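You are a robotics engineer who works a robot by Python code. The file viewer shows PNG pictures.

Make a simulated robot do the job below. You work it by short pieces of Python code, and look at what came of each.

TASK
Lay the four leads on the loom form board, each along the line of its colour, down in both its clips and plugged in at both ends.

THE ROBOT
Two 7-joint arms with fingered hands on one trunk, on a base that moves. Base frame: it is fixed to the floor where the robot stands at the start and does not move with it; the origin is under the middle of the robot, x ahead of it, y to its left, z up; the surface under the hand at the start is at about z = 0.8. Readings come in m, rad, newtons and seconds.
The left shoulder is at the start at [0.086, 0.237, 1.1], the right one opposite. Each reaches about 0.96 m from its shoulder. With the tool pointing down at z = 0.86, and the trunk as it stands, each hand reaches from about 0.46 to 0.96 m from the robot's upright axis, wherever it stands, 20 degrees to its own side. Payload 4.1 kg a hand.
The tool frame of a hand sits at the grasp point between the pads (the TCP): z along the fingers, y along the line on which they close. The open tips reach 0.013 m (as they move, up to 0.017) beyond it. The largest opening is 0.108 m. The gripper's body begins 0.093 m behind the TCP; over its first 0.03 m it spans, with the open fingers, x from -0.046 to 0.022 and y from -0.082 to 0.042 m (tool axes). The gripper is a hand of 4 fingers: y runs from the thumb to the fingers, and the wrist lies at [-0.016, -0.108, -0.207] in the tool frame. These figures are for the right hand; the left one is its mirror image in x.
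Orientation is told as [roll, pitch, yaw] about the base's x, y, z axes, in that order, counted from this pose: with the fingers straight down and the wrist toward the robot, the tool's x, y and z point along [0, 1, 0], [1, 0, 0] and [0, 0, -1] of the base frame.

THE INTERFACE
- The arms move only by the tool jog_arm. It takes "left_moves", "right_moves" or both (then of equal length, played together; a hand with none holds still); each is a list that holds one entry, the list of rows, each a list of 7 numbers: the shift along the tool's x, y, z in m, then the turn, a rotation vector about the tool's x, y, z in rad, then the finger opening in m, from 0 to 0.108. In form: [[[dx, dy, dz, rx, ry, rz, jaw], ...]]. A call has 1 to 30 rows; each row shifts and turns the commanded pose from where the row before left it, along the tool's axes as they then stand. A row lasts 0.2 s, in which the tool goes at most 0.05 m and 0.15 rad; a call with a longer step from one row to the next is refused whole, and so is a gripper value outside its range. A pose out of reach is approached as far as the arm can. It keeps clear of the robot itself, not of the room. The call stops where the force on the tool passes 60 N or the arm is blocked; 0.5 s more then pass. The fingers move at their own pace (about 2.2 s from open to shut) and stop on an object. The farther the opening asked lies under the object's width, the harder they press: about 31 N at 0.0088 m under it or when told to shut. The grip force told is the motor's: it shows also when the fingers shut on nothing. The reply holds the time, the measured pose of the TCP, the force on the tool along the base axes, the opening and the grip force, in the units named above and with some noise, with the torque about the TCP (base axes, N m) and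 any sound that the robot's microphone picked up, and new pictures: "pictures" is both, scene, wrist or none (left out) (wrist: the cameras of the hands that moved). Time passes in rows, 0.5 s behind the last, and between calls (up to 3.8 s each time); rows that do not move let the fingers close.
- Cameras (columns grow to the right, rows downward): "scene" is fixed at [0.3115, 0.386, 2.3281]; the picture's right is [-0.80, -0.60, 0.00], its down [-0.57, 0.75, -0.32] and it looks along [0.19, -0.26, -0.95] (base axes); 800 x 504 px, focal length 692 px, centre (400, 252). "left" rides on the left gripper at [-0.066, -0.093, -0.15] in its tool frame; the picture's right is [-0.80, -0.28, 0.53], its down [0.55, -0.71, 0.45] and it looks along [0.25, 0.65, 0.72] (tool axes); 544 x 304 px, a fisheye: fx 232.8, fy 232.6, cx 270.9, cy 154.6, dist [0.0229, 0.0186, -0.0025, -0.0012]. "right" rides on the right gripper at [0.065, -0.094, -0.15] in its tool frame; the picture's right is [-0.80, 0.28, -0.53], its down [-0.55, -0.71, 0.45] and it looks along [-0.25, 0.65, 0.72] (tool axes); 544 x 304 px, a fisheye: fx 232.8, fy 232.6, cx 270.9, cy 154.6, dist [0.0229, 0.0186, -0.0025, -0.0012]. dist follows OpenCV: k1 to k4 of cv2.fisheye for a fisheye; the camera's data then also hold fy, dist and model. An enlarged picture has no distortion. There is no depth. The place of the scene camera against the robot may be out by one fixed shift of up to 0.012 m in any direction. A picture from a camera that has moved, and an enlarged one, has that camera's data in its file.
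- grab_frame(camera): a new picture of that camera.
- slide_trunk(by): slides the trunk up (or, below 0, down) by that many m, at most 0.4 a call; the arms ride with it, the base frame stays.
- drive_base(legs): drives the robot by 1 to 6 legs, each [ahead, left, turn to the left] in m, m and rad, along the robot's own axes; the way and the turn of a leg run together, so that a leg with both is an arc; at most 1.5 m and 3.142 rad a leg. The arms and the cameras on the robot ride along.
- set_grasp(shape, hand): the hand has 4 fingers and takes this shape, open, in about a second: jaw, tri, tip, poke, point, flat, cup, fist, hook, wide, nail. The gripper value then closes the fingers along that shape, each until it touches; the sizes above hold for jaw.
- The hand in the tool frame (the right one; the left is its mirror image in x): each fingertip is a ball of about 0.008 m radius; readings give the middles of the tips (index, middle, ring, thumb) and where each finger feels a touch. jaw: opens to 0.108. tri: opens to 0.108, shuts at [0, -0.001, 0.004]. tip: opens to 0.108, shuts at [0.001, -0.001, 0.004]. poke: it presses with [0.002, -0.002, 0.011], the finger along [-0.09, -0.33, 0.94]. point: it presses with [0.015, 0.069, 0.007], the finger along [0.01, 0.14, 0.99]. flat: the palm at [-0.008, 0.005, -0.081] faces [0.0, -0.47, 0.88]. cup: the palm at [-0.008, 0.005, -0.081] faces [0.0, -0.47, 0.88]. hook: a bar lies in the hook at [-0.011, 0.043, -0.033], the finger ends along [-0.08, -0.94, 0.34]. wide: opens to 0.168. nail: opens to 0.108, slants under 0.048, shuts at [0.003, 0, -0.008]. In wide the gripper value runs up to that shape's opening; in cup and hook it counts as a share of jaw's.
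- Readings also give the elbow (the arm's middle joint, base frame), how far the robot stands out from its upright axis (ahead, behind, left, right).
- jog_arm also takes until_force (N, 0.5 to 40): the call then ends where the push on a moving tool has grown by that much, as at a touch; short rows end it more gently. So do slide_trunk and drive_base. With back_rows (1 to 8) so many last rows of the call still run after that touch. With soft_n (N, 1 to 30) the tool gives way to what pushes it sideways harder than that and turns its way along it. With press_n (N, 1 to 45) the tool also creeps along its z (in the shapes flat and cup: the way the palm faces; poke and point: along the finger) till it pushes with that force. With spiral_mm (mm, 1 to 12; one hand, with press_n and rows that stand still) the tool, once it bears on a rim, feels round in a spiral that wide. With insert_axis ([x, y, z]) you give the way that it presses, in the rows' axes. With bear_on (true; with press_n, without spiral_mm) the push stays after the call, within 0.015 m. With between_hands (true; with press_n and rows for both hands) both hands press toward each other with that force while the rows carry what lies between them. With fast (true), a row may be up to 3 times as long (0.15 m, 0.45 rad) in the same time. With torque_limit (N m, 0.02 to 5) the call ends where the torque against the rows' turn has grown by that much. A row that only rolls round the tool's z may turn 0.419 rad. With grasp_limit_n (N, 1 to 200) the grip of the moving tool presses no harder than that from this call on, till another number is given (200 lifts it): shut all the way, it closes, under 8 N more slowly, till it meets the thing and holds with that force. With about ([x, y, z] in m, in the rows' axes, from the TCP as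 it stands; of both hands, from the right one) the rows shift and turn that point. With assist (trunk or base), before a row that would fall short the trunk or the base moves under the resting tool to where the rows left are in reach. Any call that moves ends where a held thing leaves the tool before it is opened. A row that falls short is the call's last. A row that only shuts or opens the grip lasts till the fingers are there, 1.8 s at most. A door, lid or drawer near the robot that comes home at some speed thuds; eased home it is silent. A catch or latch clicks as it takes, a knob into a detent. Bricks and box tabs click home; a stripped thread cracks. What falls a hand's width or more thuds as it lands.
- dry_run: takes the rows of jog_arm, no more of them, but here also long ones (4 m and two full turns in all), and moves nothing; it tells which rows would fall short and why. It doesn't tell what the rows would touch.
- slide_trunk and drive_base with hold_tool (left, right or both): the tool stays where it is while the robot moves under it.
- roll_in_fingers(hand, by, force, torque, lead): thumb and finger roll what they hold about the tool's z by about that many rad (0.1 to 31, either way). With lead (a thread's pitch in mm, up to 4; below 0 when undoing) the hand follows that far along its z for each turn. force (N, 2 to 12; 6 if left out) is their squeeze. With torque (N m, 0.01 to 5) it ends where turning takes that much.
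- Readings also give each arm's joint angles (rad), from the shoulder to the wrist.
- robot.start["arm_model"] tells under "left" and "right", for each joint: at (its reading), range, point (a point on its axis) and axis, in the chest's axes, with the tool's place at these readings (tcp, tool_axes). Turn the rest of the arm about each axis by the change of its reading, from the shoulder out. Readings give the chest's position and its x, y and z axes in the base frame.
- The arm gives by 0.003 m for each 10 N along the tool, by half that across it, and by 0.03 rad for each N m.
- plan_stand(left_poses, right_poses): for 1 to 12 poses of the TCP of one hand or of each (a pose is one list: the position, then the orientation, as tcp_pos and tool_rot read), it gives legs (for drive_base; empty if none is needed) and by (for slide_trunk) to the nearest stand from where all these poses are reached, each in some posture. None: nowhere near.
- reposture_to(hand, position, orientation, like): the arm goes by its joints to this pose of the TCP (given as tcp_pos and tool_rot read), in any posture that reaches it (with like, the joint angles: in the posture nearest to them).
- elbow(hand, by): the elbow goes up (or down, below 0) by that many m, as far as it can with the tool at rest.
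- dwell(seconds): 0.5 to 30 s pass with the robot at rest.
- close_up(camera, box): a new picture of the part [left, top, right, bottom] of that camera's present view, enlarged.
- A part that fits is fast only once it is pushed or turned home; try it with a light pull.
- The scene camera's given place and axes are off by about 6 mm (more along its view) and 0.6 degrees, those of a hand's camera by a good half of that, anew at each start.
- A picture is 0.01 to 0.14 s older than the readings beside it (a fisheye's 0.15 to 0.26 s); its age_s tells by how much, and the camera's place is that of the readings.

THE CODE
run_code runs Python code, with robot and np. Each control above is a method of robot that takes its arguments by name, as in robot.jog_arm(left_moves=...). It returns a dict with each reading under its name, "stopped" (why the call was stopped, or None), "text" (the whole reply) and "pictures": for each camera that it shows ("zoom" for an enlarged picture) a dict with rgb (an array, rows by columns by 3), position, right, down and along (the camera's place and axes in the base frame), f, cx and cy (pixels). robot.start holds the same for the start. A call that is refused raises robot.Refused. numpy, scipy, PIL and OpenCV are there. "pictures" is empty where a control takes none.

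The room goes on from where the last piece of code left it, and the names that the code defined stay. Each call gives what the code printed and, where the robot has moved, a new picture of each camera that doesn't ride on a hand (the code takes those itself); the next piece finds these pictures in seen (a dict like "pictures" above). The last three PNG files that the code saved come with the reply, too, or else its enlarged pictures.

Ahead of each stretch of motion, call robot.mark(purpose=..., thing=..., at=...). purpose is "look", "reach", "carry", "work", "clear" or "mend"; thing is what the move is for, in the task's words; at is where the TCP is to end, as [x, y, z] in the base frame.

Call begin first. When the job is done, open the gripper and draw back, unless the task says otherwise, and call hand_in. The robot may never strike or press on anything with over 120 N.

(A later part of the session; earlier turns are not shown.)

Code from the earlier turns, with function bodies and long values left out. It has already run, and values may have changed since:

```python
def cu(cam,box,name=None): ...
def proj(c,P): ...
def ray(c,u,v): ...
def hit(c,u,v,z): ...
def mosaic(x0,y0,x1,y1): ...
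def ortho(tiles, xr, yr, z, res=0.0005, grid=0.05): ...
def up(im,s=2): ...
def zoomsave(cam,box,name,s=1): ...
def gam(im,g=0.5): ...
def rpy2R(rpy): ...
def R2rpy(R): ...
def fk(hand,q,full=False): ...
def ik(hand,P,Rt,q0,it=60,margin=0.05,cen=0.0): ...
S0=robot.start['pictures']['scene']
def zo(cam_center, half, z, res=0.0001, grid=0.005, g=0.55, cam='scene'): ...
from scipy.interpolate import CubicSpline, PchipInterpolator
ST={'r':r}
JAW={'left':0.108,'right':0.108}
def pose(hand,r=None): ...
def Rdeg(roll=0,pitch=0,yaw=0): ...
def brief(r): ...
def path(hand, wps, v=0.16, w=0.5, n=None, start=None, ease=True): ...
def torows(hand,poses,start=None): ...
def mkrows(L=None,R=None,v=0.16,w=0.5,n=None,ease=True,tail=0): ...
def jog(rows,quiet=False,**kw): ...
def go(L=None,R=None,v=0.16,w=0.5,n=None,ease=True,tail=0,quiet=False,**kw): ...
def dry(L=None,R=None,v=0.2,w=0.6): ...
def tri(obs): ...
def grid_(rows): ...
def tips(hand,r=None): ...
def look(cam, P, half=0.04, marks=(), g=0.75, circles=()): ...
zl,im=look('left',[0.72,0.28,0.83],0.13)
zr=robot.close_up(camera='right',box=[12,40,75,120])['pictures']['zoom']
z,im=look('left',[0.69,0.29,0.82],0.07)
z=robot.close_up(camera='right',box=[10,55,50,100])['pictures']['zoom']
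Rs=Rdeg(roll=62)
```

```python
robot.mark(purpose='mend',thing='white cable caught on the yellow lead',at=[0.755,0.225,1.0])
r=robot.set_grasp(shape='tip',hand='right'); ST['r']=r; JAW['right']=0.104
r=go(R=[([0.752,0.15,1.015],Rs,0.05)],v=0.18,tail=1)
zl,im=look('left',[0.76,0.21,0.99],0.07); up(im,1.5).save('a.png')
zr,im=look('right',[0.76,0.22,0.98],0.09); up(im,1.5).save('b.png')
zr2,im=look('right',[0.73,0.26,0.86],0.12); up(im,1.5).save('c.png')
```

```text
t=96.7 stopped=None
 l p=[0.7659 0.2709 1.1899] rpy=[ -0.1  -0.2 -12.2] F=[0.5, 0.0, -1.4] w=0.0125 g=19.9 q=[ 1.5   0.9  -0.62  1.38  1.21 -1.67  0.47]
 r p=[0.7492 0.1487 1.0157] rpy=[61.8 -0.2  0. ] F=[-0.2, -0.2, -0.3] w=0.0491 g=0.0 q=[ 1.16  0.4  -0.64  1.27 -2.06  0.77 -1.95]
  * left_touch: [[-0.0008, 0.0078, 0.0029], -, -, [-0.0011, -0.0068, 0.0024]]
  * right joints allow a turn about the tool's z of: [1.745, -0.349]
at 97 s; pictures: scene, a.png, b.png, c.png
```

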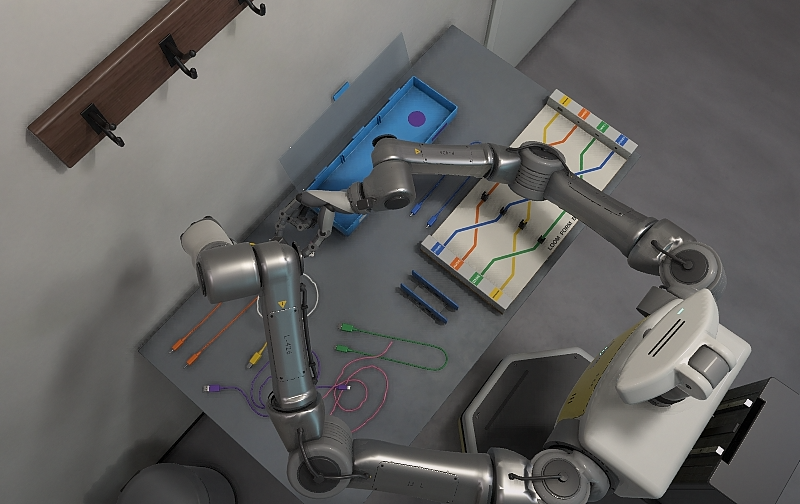

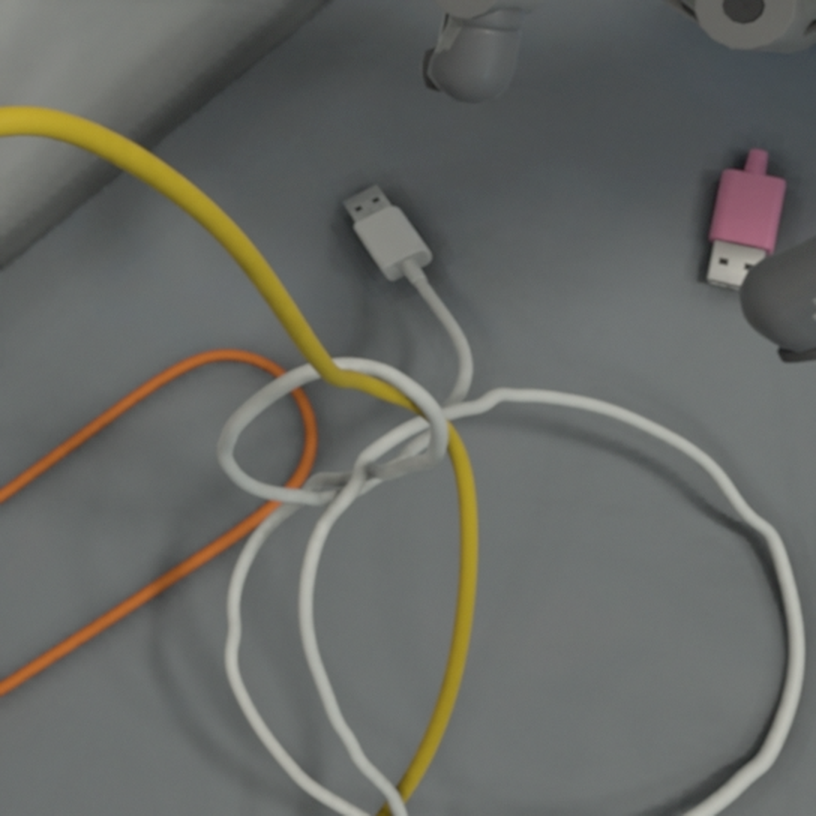

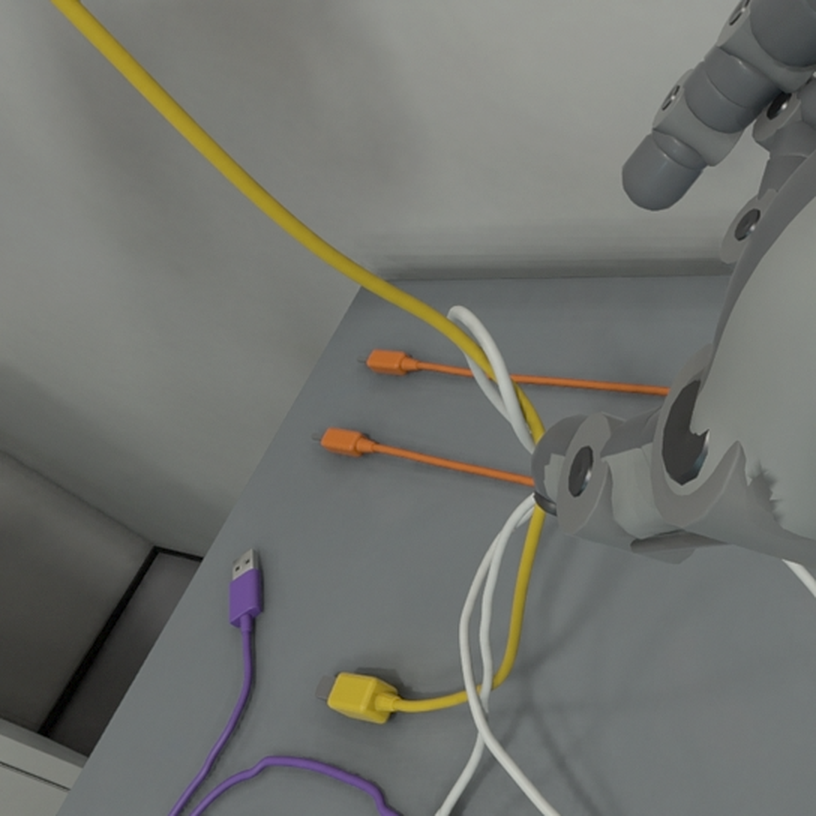

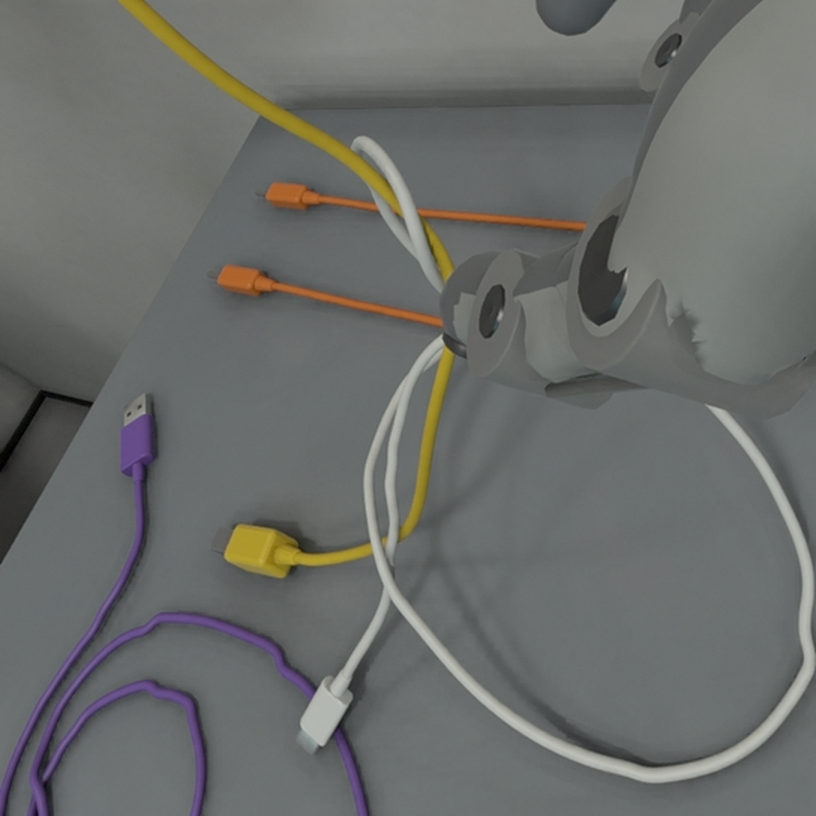

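```python
def densify(pl,n=200):
    pl=np.array(pl,float); s=np.r_[0,np.cumsum(np.linalg.norm(np.diff(pl,axis=0),axis=1))]
    f=CubicSpline(s,pl) if len(pl)>2 else (lambda t: np.array([np.interp(t,s,pl[:,0]),np.interp(t,s,pl[:,1])]).T)
    return f(np.linspace(0,s[-1],n))
def tricurve(c1,pl1,c2,pl2,s1=1.5,s2=1.5):
    D2=np.array([ray(c2,*(u/s2)) for u in densify(pl2)]); o1=np.array(c1['position']); o2=np.array(c2['position']); out=[]
    for u in pl1:
        d=ray(c1,u[0]/s1,u[1]/s1); n=np.cross(d,o2-o1); n/=np.linalg.norm(n); e=D2@n
        idx=np.where(e[:-1]*e[1:]<=0)[0]; res=[]
        for i in idx:
            t=np.linalg.lstsq(np.array([d,-D2[i]]).T,o2-o1,rcond=None)[0]; res.append((o1+t[0]*d).round(3))
        print(u,res); out.append(res)
    return out
_=tricurve(zr,[(150,100),(240,185),(320,250),(400,298),(455,335),(495,375),(535,425),(535,540),(515,640),(490,687)],zl,[(0,122),(80,135),(170,185),(250,260),(300,335),(335,377),(380,388),(440,420),(465,480),(468,570),(455,680),(420,770),(385,815)])
print('ring')
_=tricurve(zr,[(455,312),(480,330),(505,385),(520,430)],zl,[(345,364),(390,373),(425,403),(440,440),(430,460),(380,472)])
print(tri([(zl,225/1.5,450/1.5),(zr,480/1.5,375/1.5)]), tri([(zl,310/1.5,372/1.5),(zr,455/1.5,313/1.5)]))
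```

```text
(150, 100) [array([0.749, 0.215, 1.082])]
(240, 185) [array([0.75 , 0.216, 1.057])]
(320, 250) [array([0.752, 0.216, 1.032])]
(400, 298) [array([0.758, 0.216, 1.006])]
(455, 335) [array([0.761, 0.214, 0.985])]
(495, 375) [array([0.758, 0.209, 0.972])]
(535, 425) [array([0.753, 0.204, 0.956])]
(535, 540) [array([0.735, 0.216, 0.926])]
(515, 640) [array([0.721, 0.242, 0.884])]
(490, 687) [array([0.714, 0.271, 0.851])]
ring
(455, 312) []
(480, 330) []
(505, 385) [array([0.755, 0.204, 0.972])]
(520, 430) [array([0.749, 0.205, 0.96 ])]
(array([0.77702789, 0.24403416, 0.94060901]), [0.0008383504096458292, 0.0008383504096456407]) (array([0.76593791, 0.21711494, 0.9861495 ]), [0.0008779787390375581, 0.0008779787390371599])
at 97 s; pictures: none, as the robot has not moved
```

```python
robot.mark(purpose='mend',thing='white cable caught on the yellow lead',at=[0.752,0.224,0.94])
rows=mkrows(R=[([0.758,0.20,1.012],Rs,0.045),([0.759,0.225,1.008],Rs,0.03)],v=0.08)
rows['right']+=[[0,0,0,0,0,0,0.001]]
r=jog(rows)
zl,im=look('left',[0.76,0.21,0.99],0.06); up(im,1.5).save('a.png')
zr,im=look('right',[0.76,0.22,0.99],0.06); up(im,1.5).save('b.png')
```

```text
t=100.0 stopped=None
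 l p=[0.7659 0.2711 1.1899] rpy=[ -0.1  -0.2 -12.1] F=[-0.8, -0.6, -0.5] w=0.0126 g=20.1 q=[ 1.5   0.9  -0.62  1.38  1.21 -1.67  0.47]
 r p=[0.7591 0.2259 1.0077] rpy=[62.2  0.3  0.3] F=[-1.0, -0.2, -0.6] w=0.0001 g=7.5 q=[ 1.25  0.25 -0.68  1.07 -2.1   0.7  -1.95]
  * left_touch: [[-0.0013, 0.0075, 0.0025], -, -, [-0.0005, -0.0072, 0.0024]]
  * right joints allow a turn about the tool's z of: [1.396, -0.349]
at 101 s; pictures: scene, a.png, b.png
```

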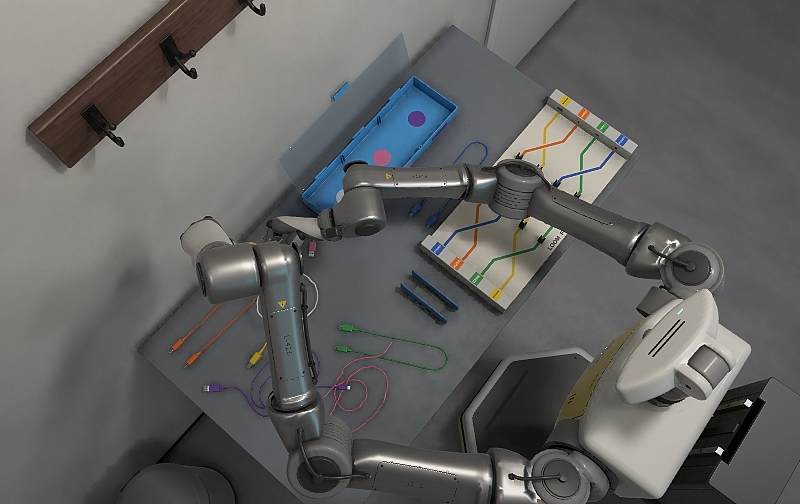

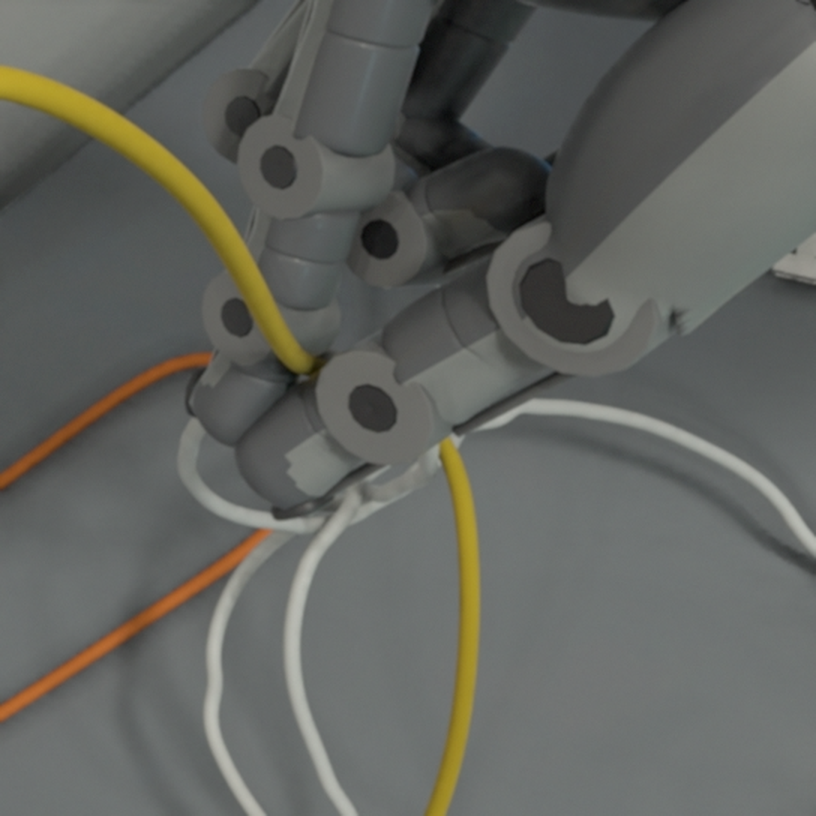

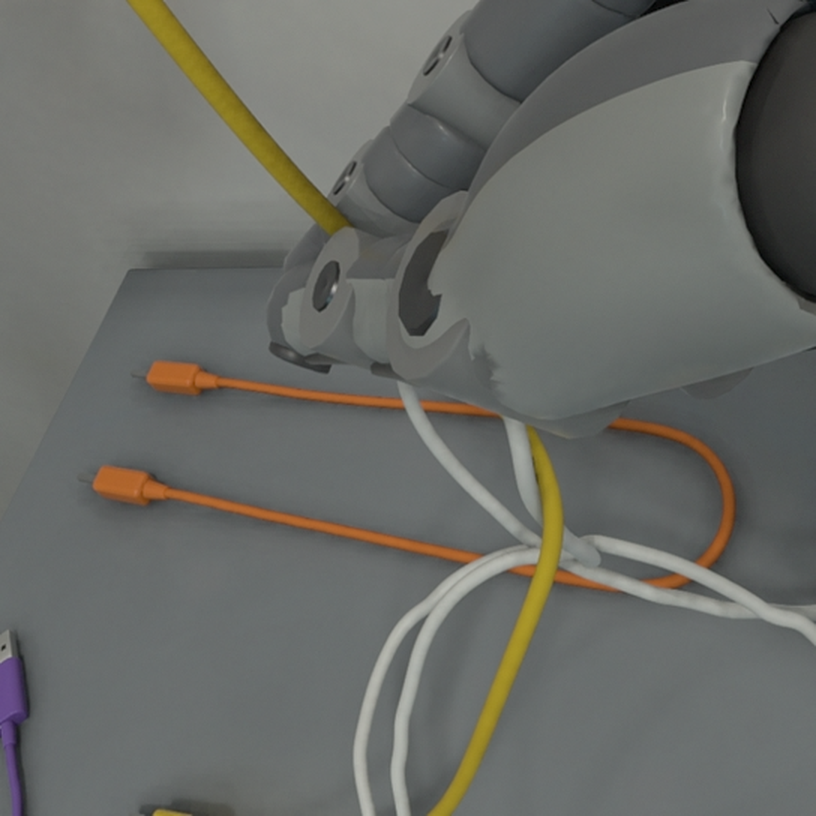

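```python
robot.mark(purpose='mend',thing='white cable caught on the yellow lead',at=[0.745,0.25,0.905])
JAW['right']=0.0042
r=go(R=[([0.757,0.228,0.97],Rs,0.0042),([0.745,0.25,0.905],Rs,0.0042)],v=0.05)
zl,im=look('left',[0.74,0.26,0.86],0.13); up(im,1.5).save('a.png')
zr,im=look('right',[0.73,0.27,0.84],0.11); up(im,1.5).save('b.png')
```

```text
t=104.1 stopped=None
 l p=[0.7659 0.271  1.1899] rpy=[ -0.1  -0.2 -12.2] F=[0.4, -0.2, 0.5] w=0.0125 g=20.3 q=[ 1.5   0.9  -0.62  1.38  1.21 -1.67  0.47]
 r p=[0.745  0.2512 0.9033] rpy=[62.  -0.1 -0.2] F=[0.4, 0.6, 0.2] w=0.0059 g=0.1 q=[ 1.12  0.17 -0.74  1.02 -2.2   0.55 -1.95]
  * left_touch: [[-0.0009, 0.0078, 0.0027], -, -, [-0.001, -0.0064, 0.0029]]
  * right joints allow a turn about the tool's z of: [1.396, -0.175]
at 105 s; pictures: scene, a.png, b.png
```

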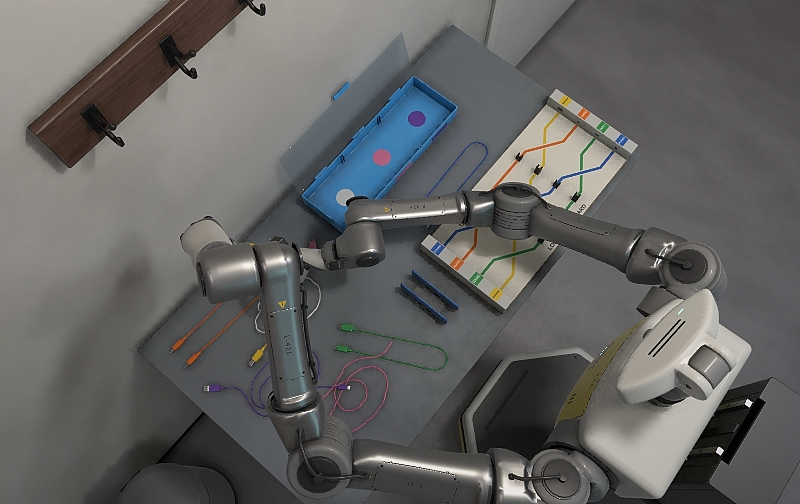

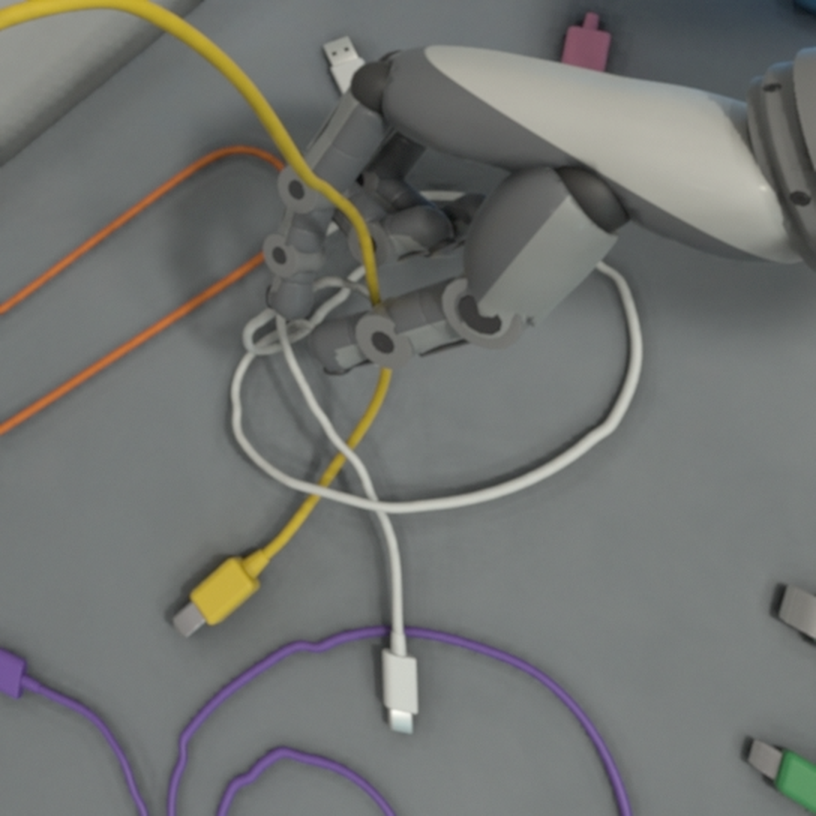

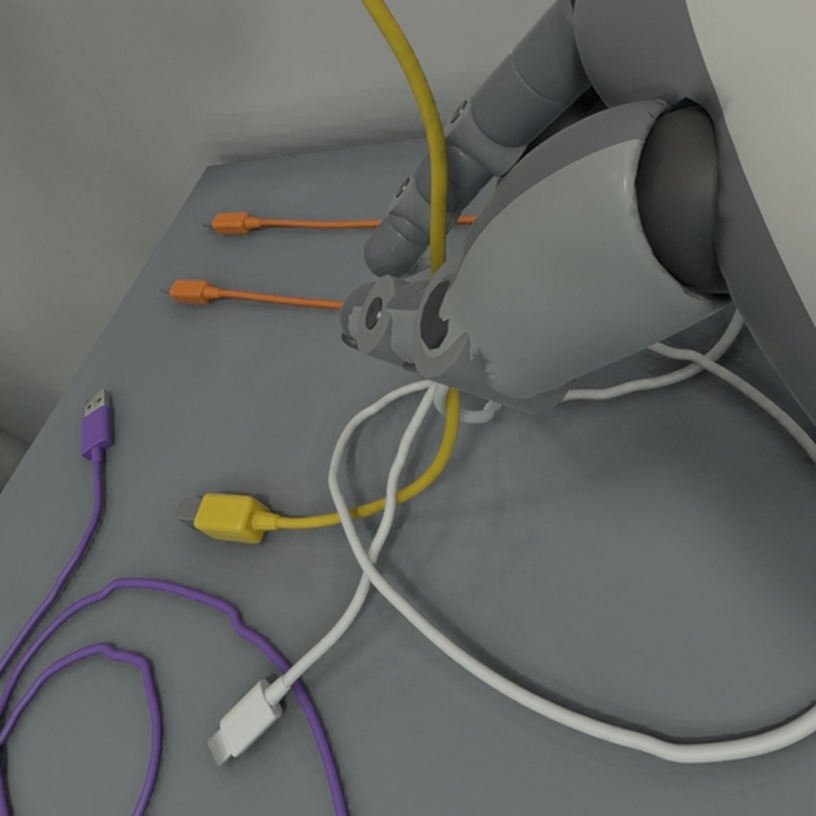

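```python
robot.mark(purpose='carry',thing='yellow lead',at=[0.73,0.275,1.265])
r=go(L=[([0.73,0.275,1.265],None,0.0)],v=0.04)
zl,im=look('left',[0.74,0.26,0.86],0.11); up(im,1.5).save('a.png')
zr,im=look('right',[0.73,0.27,0.84],0.10); up(im,1.5).save('b.png')
```

```text
t=108.9 stopped=None
 l p=[0.7286 0.2728 1.2634] rpy=[ -0.1  -0.2 -12.1] F=[-0.3, -0.1, -0.1] w=0.0126 g=20.2 q=[ 1.63  0.92 -0.59  1.35  1.26 -1.8   0.47]
 r p=[0.7451 0.2512 0.9037] rpy=[62.  -0.1 -0.2] F=[0.1, 0.9, 0.9] w=0.0059 g=0.0 q=[ 1.12  0.17 -0.74  1.02 -2.2   0.55 -1.95]
  * left_touch: [[-0.0005, 0.0081, 0.0032], -, -, [-0.001, -0.0074, 0.0031]]
  * left joints allow a turn about the tool's z of: [1.047, -1.745]
at 110 s; pictures: scene, a.png, b.png
```

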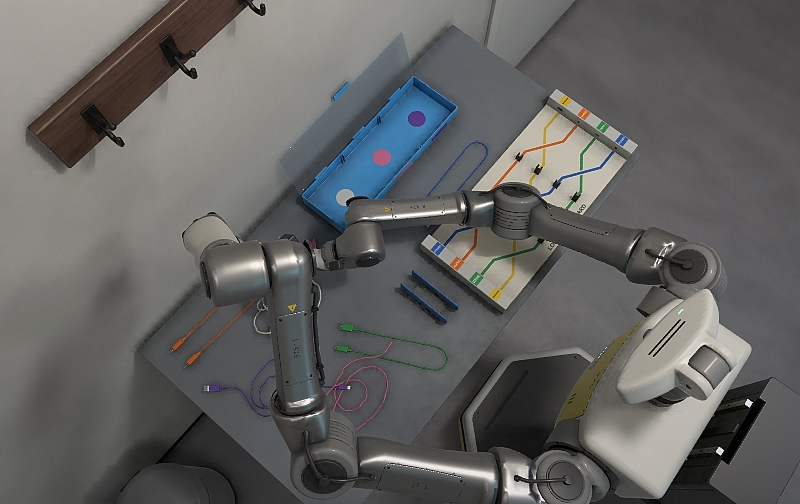

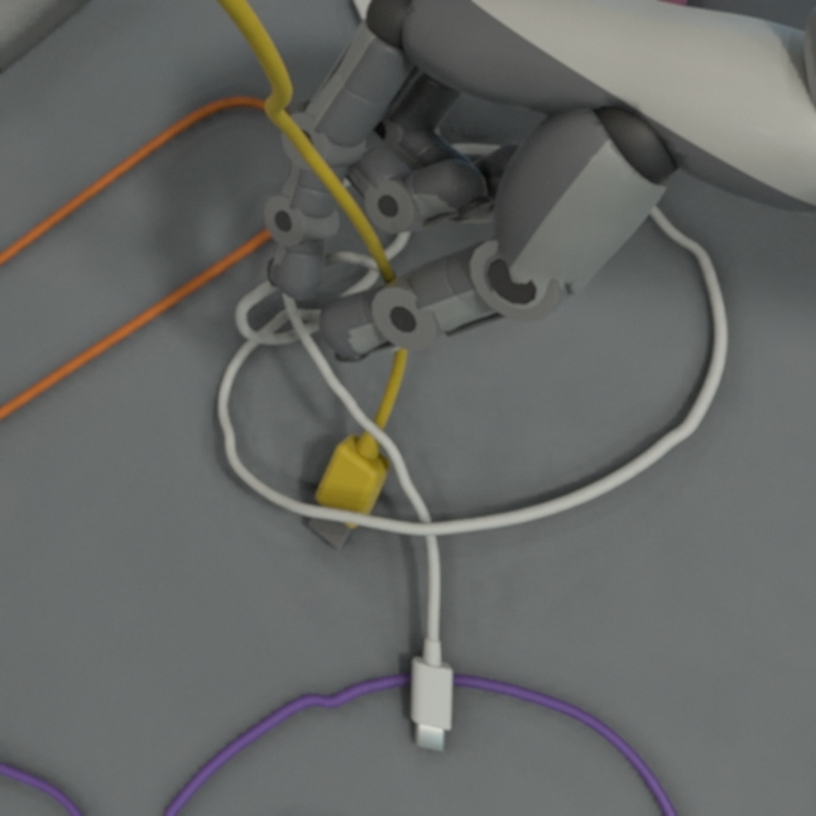

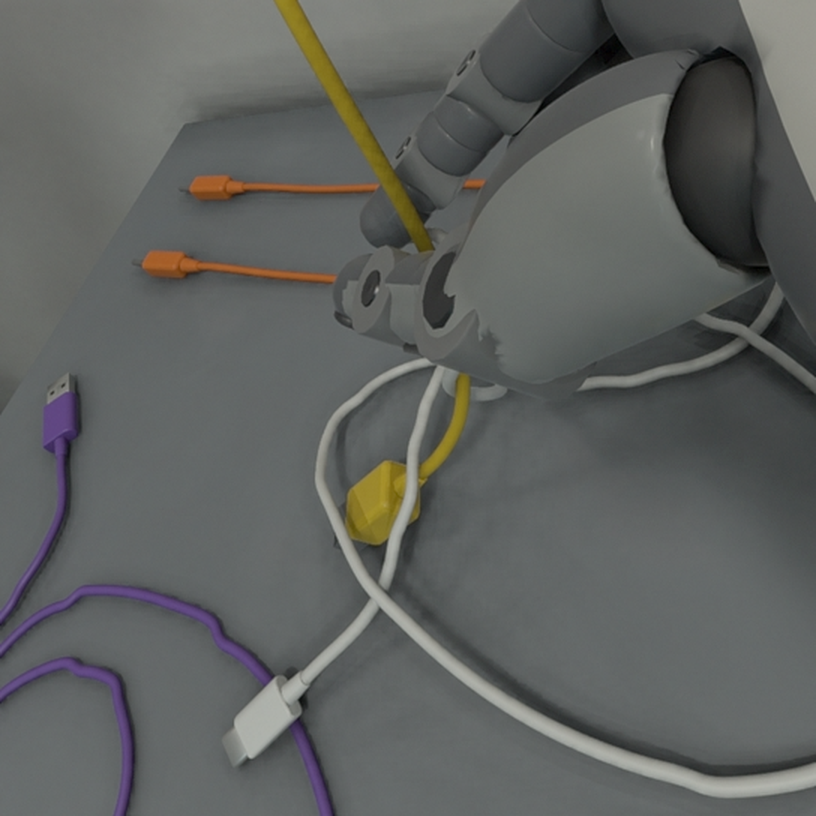

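```python
robot.mark(purpose='carry',thing='yellow lead',at=[0.72,0.275,1.305])
r=go(L=[([0.72,0.275,1.305],None,0.0)],v=0.03)
zl,im=look('left',[0.74,0.26,0.86],0.10); up(im,1.5).save('a.png')
zr,im=look('right',[0.73,0.26,0.85],0.09); up(im,1.5).save('b.png')
```

```text
t=112.4 stopped=None
 l p=[0.7204 0.2739 1.3068] rpy=[ -0.1  -0.2 -12.2] F=[0.8, 0.3, 0.2] w=0.0129 g=20.2 q=[ 1.73  0.9  -0.6   1.25  1.26 -1.84  0.43]
 r p=[0.7451 0.2513 0.9036] rpy=[62.  -0.1 -0.2] F=[0.8, 0.2, -0.2] w=0.0059 g=0.2 q=[ 1.12  0.17 -0.74  1.02 -2.2   0.55 -1.95]
  * left_touch: [[-0.0008, 0.0086, 0.0022], -, -, [-0.0011, -0.0071, 0.0022]]
  * left joints allow a turn about the tool's z of: [0.873, -1.745]
at 114 s; pictures: scene, a.png, b.png
```

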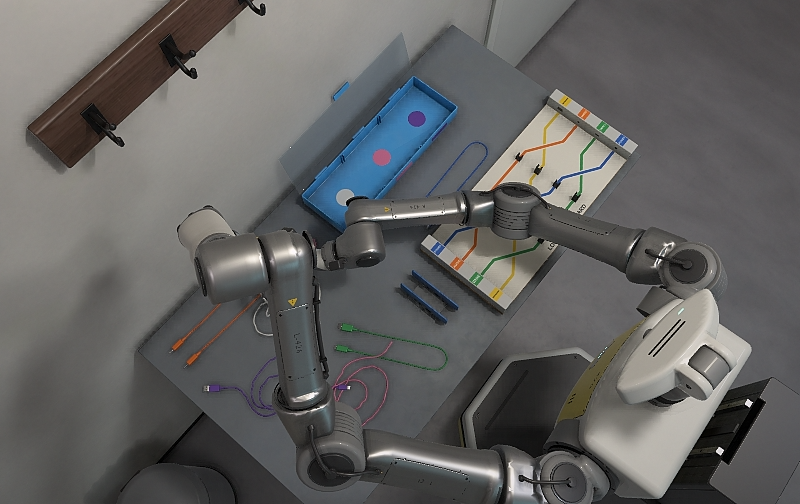

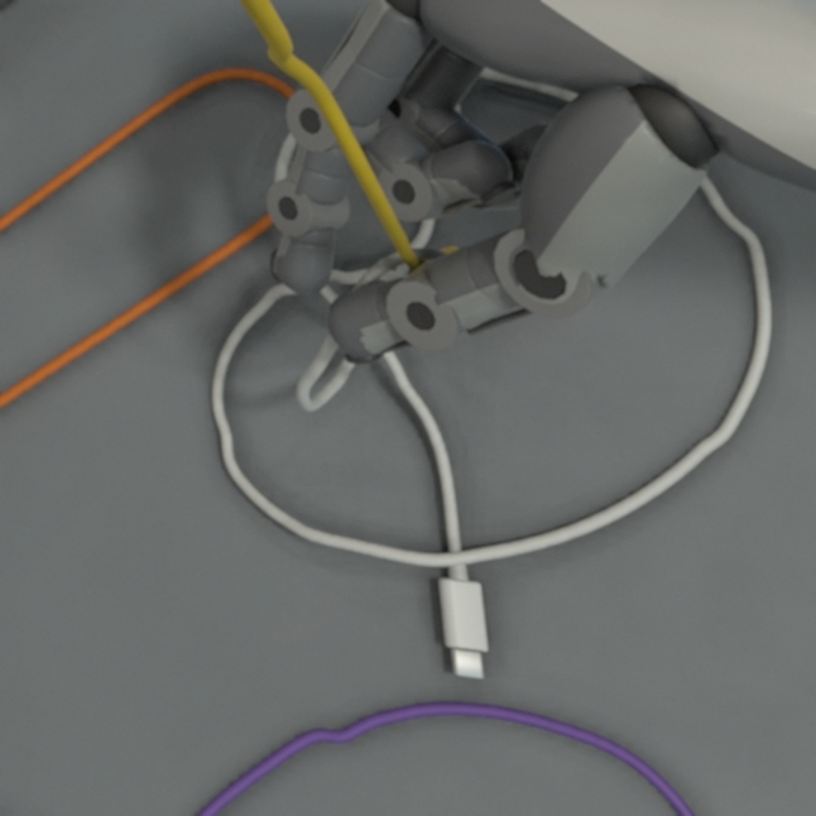

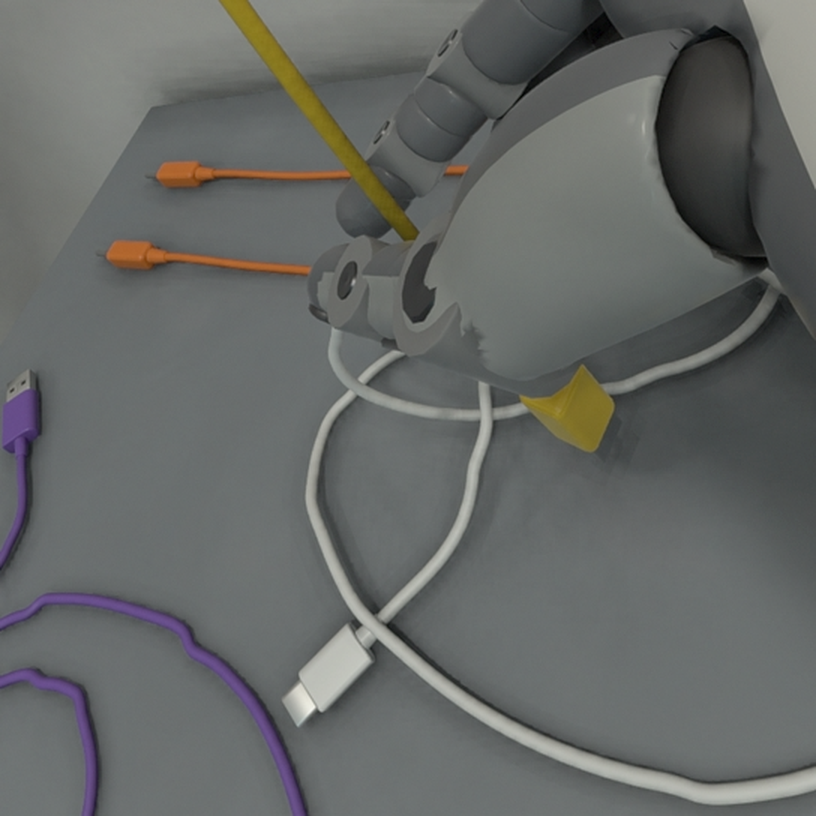

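```python
robot.mark(purpose='carry',thing='yellow lead',at=[0.71,0.275,1.345])
r=go(L=[([0.71,0.275,1.345],None,0.0)],R=[(None,None,0.022)],v=0.03)
zl,im=look('left',[0.74,0.25,0.87],0.09); up(im,1.5).save('a.png')
zr,im=look('right',[0.73,0.25,0.85],0.09); up(im,1.5).save('b.png')
```

```text
t=115.7 stopped=None
 l p=[0.7089 0.2766 1.3451] rpy=[ -0.1  -0.2 -12.1] F=[0.3, 0.6, 0.1] w=0.0129 g=20.1 q=[ 1.84  0.9  -0.65  1.14  1.3  -1.87  0.39]
 r p=[0.7453 0.2511 0.9036] rpy=[62.  -0.1 -0.2] F=[-0.2, -0.4, -0.9] w=0.0243 g=0.2 q=[ 1.12  0.17 -0.74  1.03 -2.2   0.56 -1.95]
  * left_touch: [[-0.0008, 0.0081, 0.0032], -, -, [-0.0004, -0.0066, 0.0038]]
  * left joints allow a turn about the tool's z of: [0.698, -1.571]
  * right joints allow a turn about the tool's z of: [1.396, -0.175]
at 117 s; pictures: scene, a.png, b.png
```

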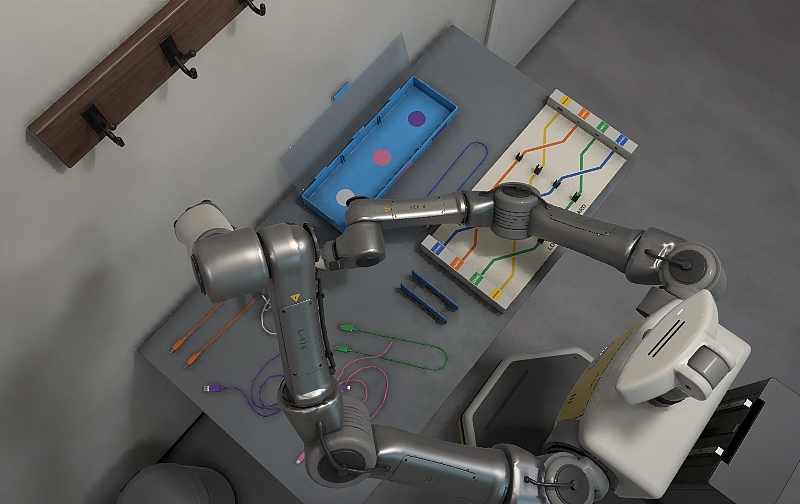

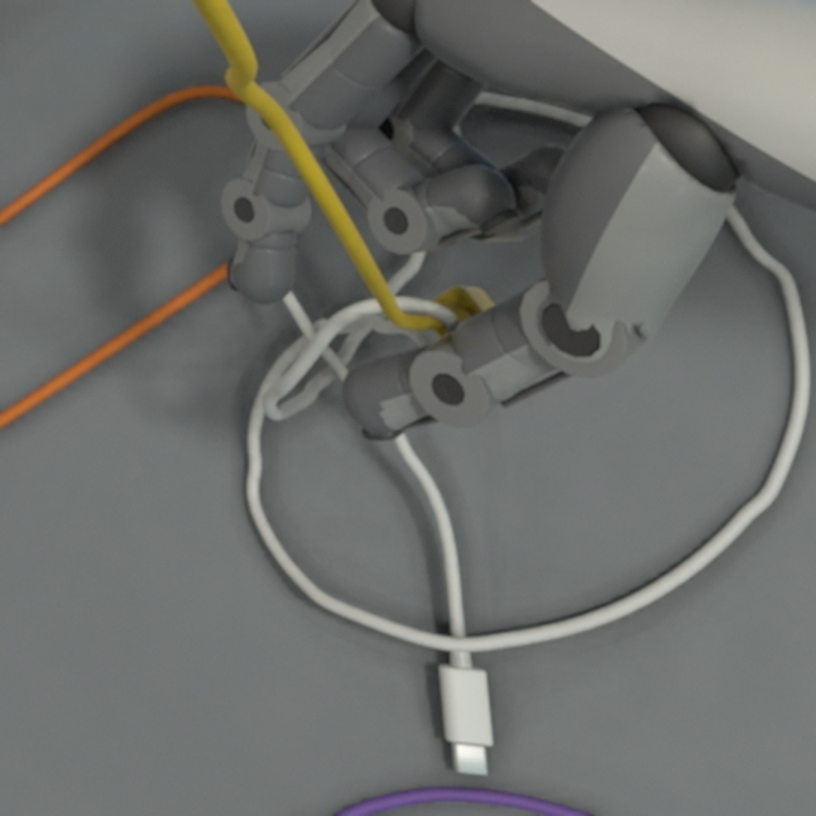

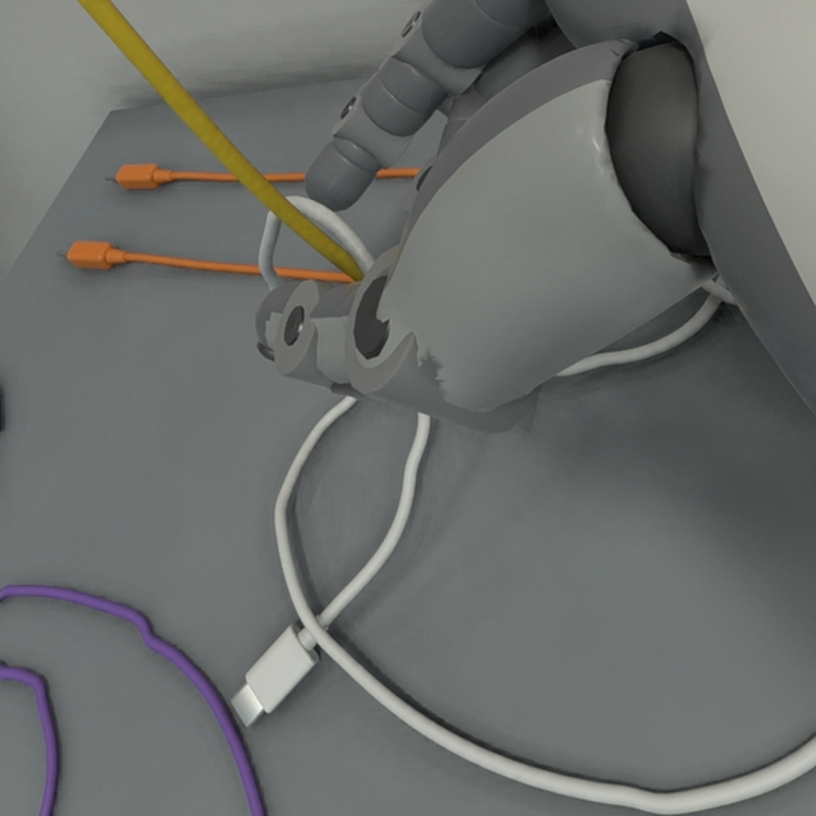

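```python
print(tri([(zl,400/1.5,303/1.5),(zr,325/1.5,213/1.5)]),tri([(zl,340/1.5,320/1.5),(zr,285/1.5,203/1.5)]))
_=tricurve(zr,[(200,130),(280,205),(320,243),(355,272)],zl,[(245,90),(300,150),(350,240),(395,315),(415,323),(445,325)])
print('ring');_=tricurve(zr,[(272,280),(268,250),(278,208),(300,202),(330,216),(365,255)],zl,[(275,410),(290,375),(320,340),(350,313),(400,302),(455,320)])
tp=tips('right'); print(tp)
zl2,im=look('left',[0.74,0.235,0.89],0.045,g=0.6); up(im,1.7).save('a.png')
```

```text
(array([0.73473336, 0.23044385, 0.92776786]), [0.002593291068704769, 0.002593291068704695]) (array([0.74109765, 0.2439332 , 0.92383808]), [0.002530012718659648, 0.002530012718659639])
(200, 130) [array([0.731, 0.235, 0.96 ])]
(280, 205) [array([0.735, 0.235, 0.934])]
(320, 243) [array([0.737, 0.235, 0.918])]
(355, 272) [array([0.74 , 0.235, 0.904])]
ring
(272, 280) [array([0.744, 0.263, 0.895])]
(268, 250) [array([0.741, 0.254, 0.911])]
(278, 208) []
(300, 202) []
(330, 216) []
(365, 255) []
[[0.76391592 0.25564087 0.90140041]
 [0.74173942 0.20259297 0.91864027]
 [0.73769932 0.18559999 0.90774594]
 [0.72631122 0.2542415  0.90171399]]
at 117 s; pictures: a.png
```

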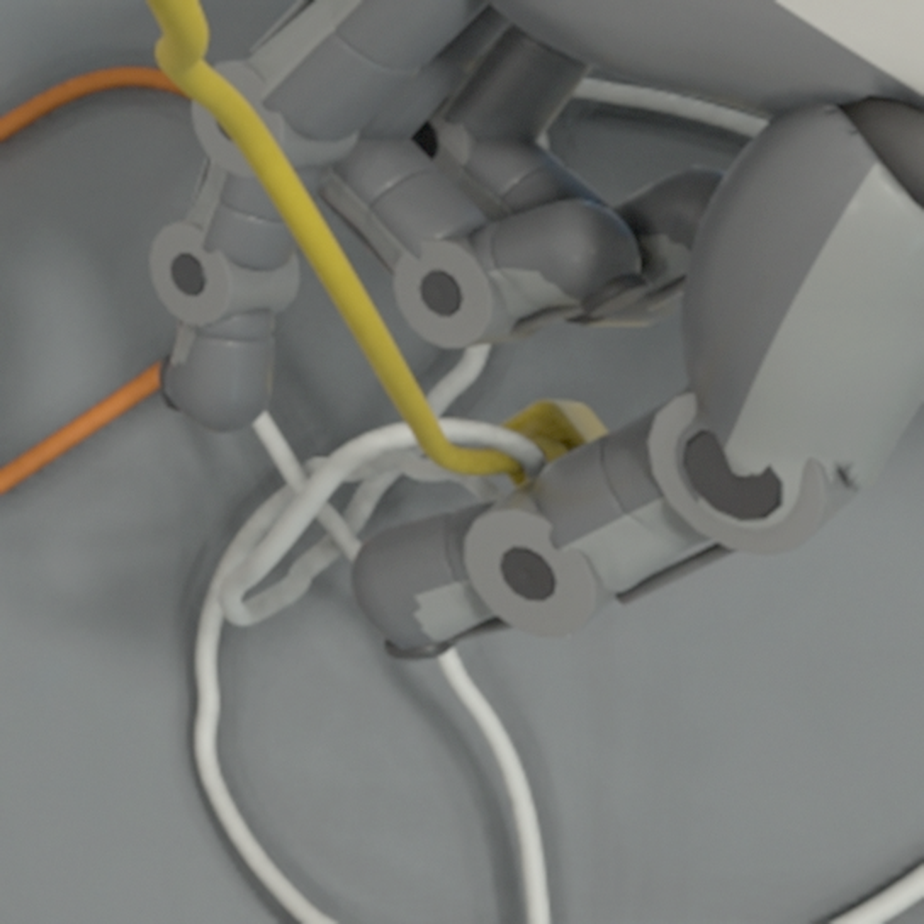

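```python
robot.mark(purpose='carry',thing='yellow lead',at=[0.755,0.28,1.365])
r=go(L=[([0.745,0.278,1.347],None,0.0),([0.755,0.28,1.365],None,0.0)],R=[([0.778,0.25,0.904],None,0.035),([0.783,0.25,0.904],None,0.035)],v=0.03)
zl,im=look('left',[0.77,0.25,0.87],0.09); up(im,1.5).save('a.png')
zr,im=look('right',[0.76,0.25,0.86],0.10); up(im,1.5).save('b.png')
```

```text
t=120.8 stopped=None
 l p=[0.7563 0.279  1.3658] rpy=[  0.2  -0.2 -12.3] F=[-0.2, 0.5, 0.1] w=0.0129 g=20.5 q=[ 2.02  0.74 -0.78  0.63  1.24 -1.74  0.12]
 r p=[0.7837 0.2482 0.9042] rpy=[62.  -0.1 -0.2] F=[0.3, -0.8, -0.1] w=0.0375 g=0.0 q=[ 1.18  0.12 -0.72  0.8  -1.98  0.48 -2.22]
  * left_touch: [[-0.0008, 0.008, 0.0034], -, -, [-0.001, -0.0067, 0.0028]]
  * left joints allow a turn about the tool's z of: [0.0, -0.873]
  * right joints allow a turn about the tool's z of: [1.047, 0.0]
at 121 s; pictures: scene, a.png, b.png
```

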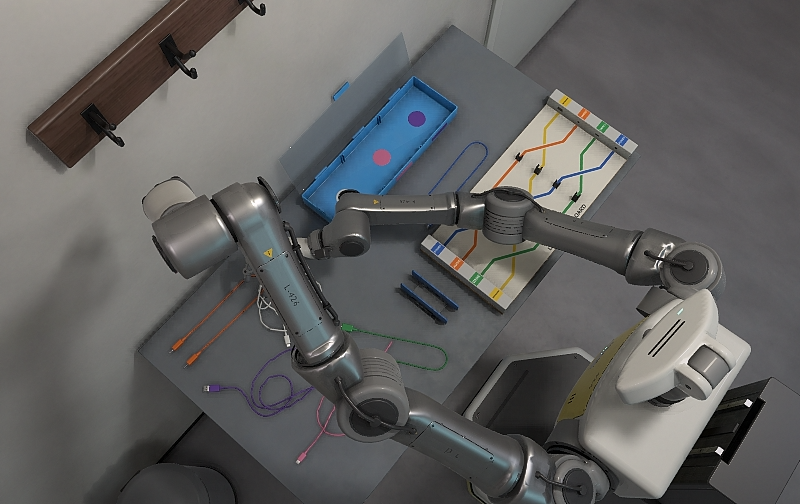

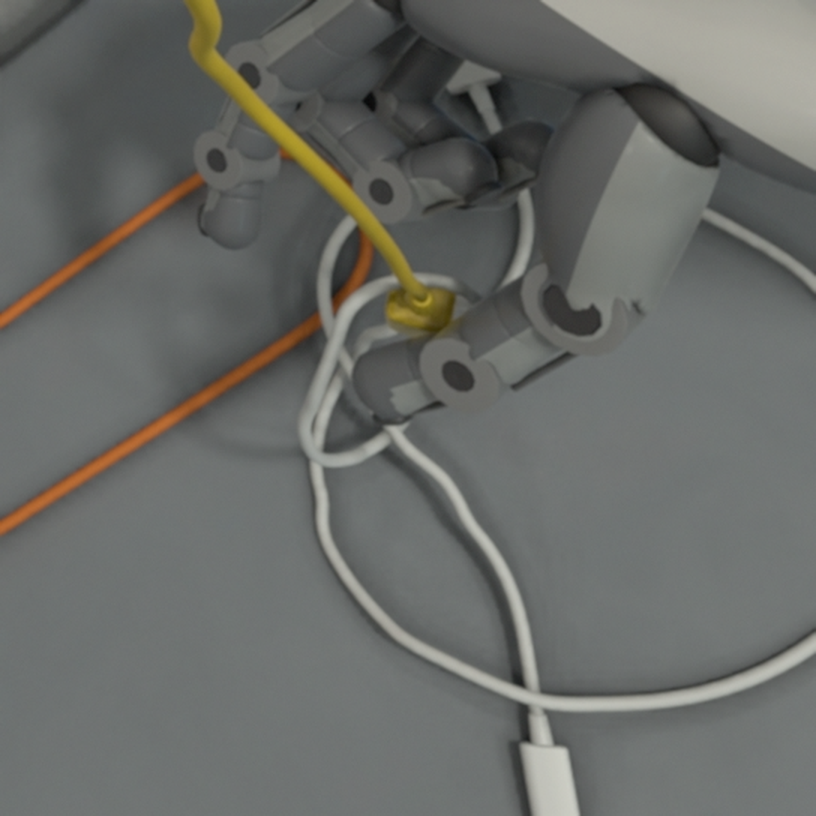

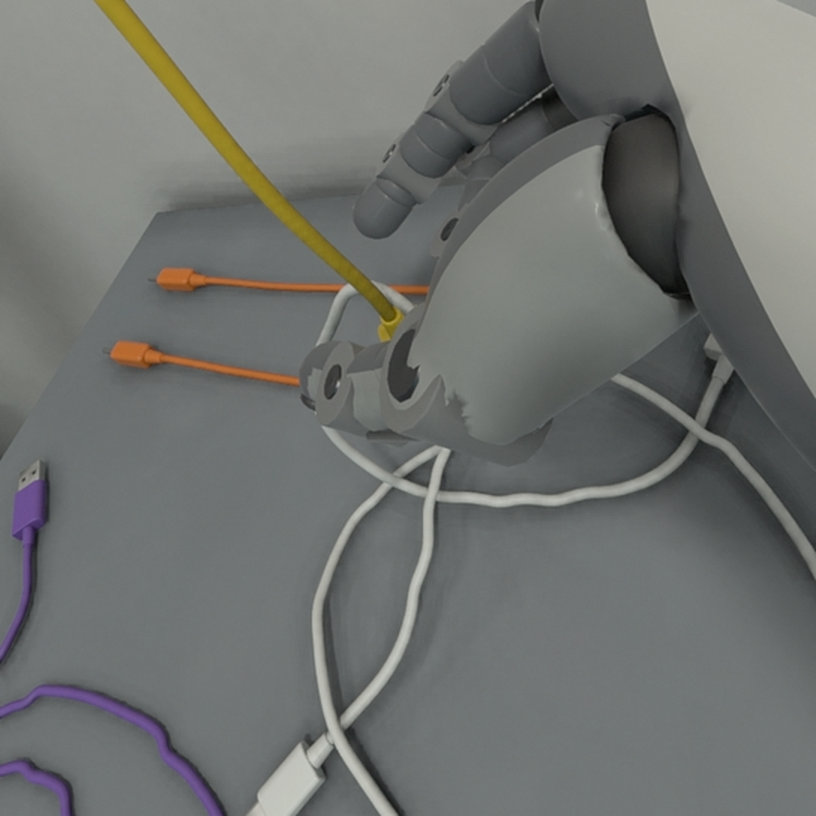

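```python
robot.mark(purpose='carry',thing='yellow lead',at=[0.735,0.275,1.41])
dry(L=[([0.735,0.275,1.41],None,0.0)])
r=go(L=[([0.748,0.278,1.385],None,0.0),([0.735,0.275,1.41],None,0.0)],R=[([0.775,0.245,0.904],None,0.06)],v=0.03)
zl,im=look('left',[0.77,0.25,0.87],0.11); up(im,1.5).save('a.png')
zr,im=look('right',[0.76,0.25,0.88],0.11); up(im,1.5).save('b.png')
```

```text
left hand would fall short: row 2 (row 2: the arm is stretched; short by 0.01 m and 0.0 rad; the last pose is in reach with the trunk moved by 0.1 m; with assist the robot looks for a place from which the rows are in reach)
left fingertips at the last pose, as now bent (base frame): [[0.745, 0.271, 1.405], [0.734, 0.284, 1.473], [0.736, 0.302, 1.48], [0.722, 0.277, 1.407]]
t=123.2 stopped=None
 l p=[0.7463 0.2784 1.3877] rpy=[  0.1  -0.1 -12.3] F=[-0.8, -0.7, 0.4] w=0.0129 g=19.9 q=[ 2.2   0.66 -1.16  0.31  1.54 -1.66 -0.02]
 r p=[0.7779 0.2468 0.9057] rpy=[62.  -0.1 -0.2] F=[-0.7, 0.9, -0.3] w=0.0507 g=0.1 q=[ 1.17  0.13 -0.73  0.84 -2.01  0.49 -2.17]
  * left_touch: [[-0.0012, 0.0085, 0.0027], -, -, [-0.0006, -0.0067, 0.0034]]
  * left hand out of reach, approached as far as the arm can: row 6 (row 6: the arm is stretched; short by 0.006 m and 0.0 rad)
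  * left joints allow a turn about the tool's z of: [0.0, -0.873]
  * right joints allow a turn about the tool's z of: [1.047, 0.0]
at 124 s; pictures: scene, a.png, b.png
```

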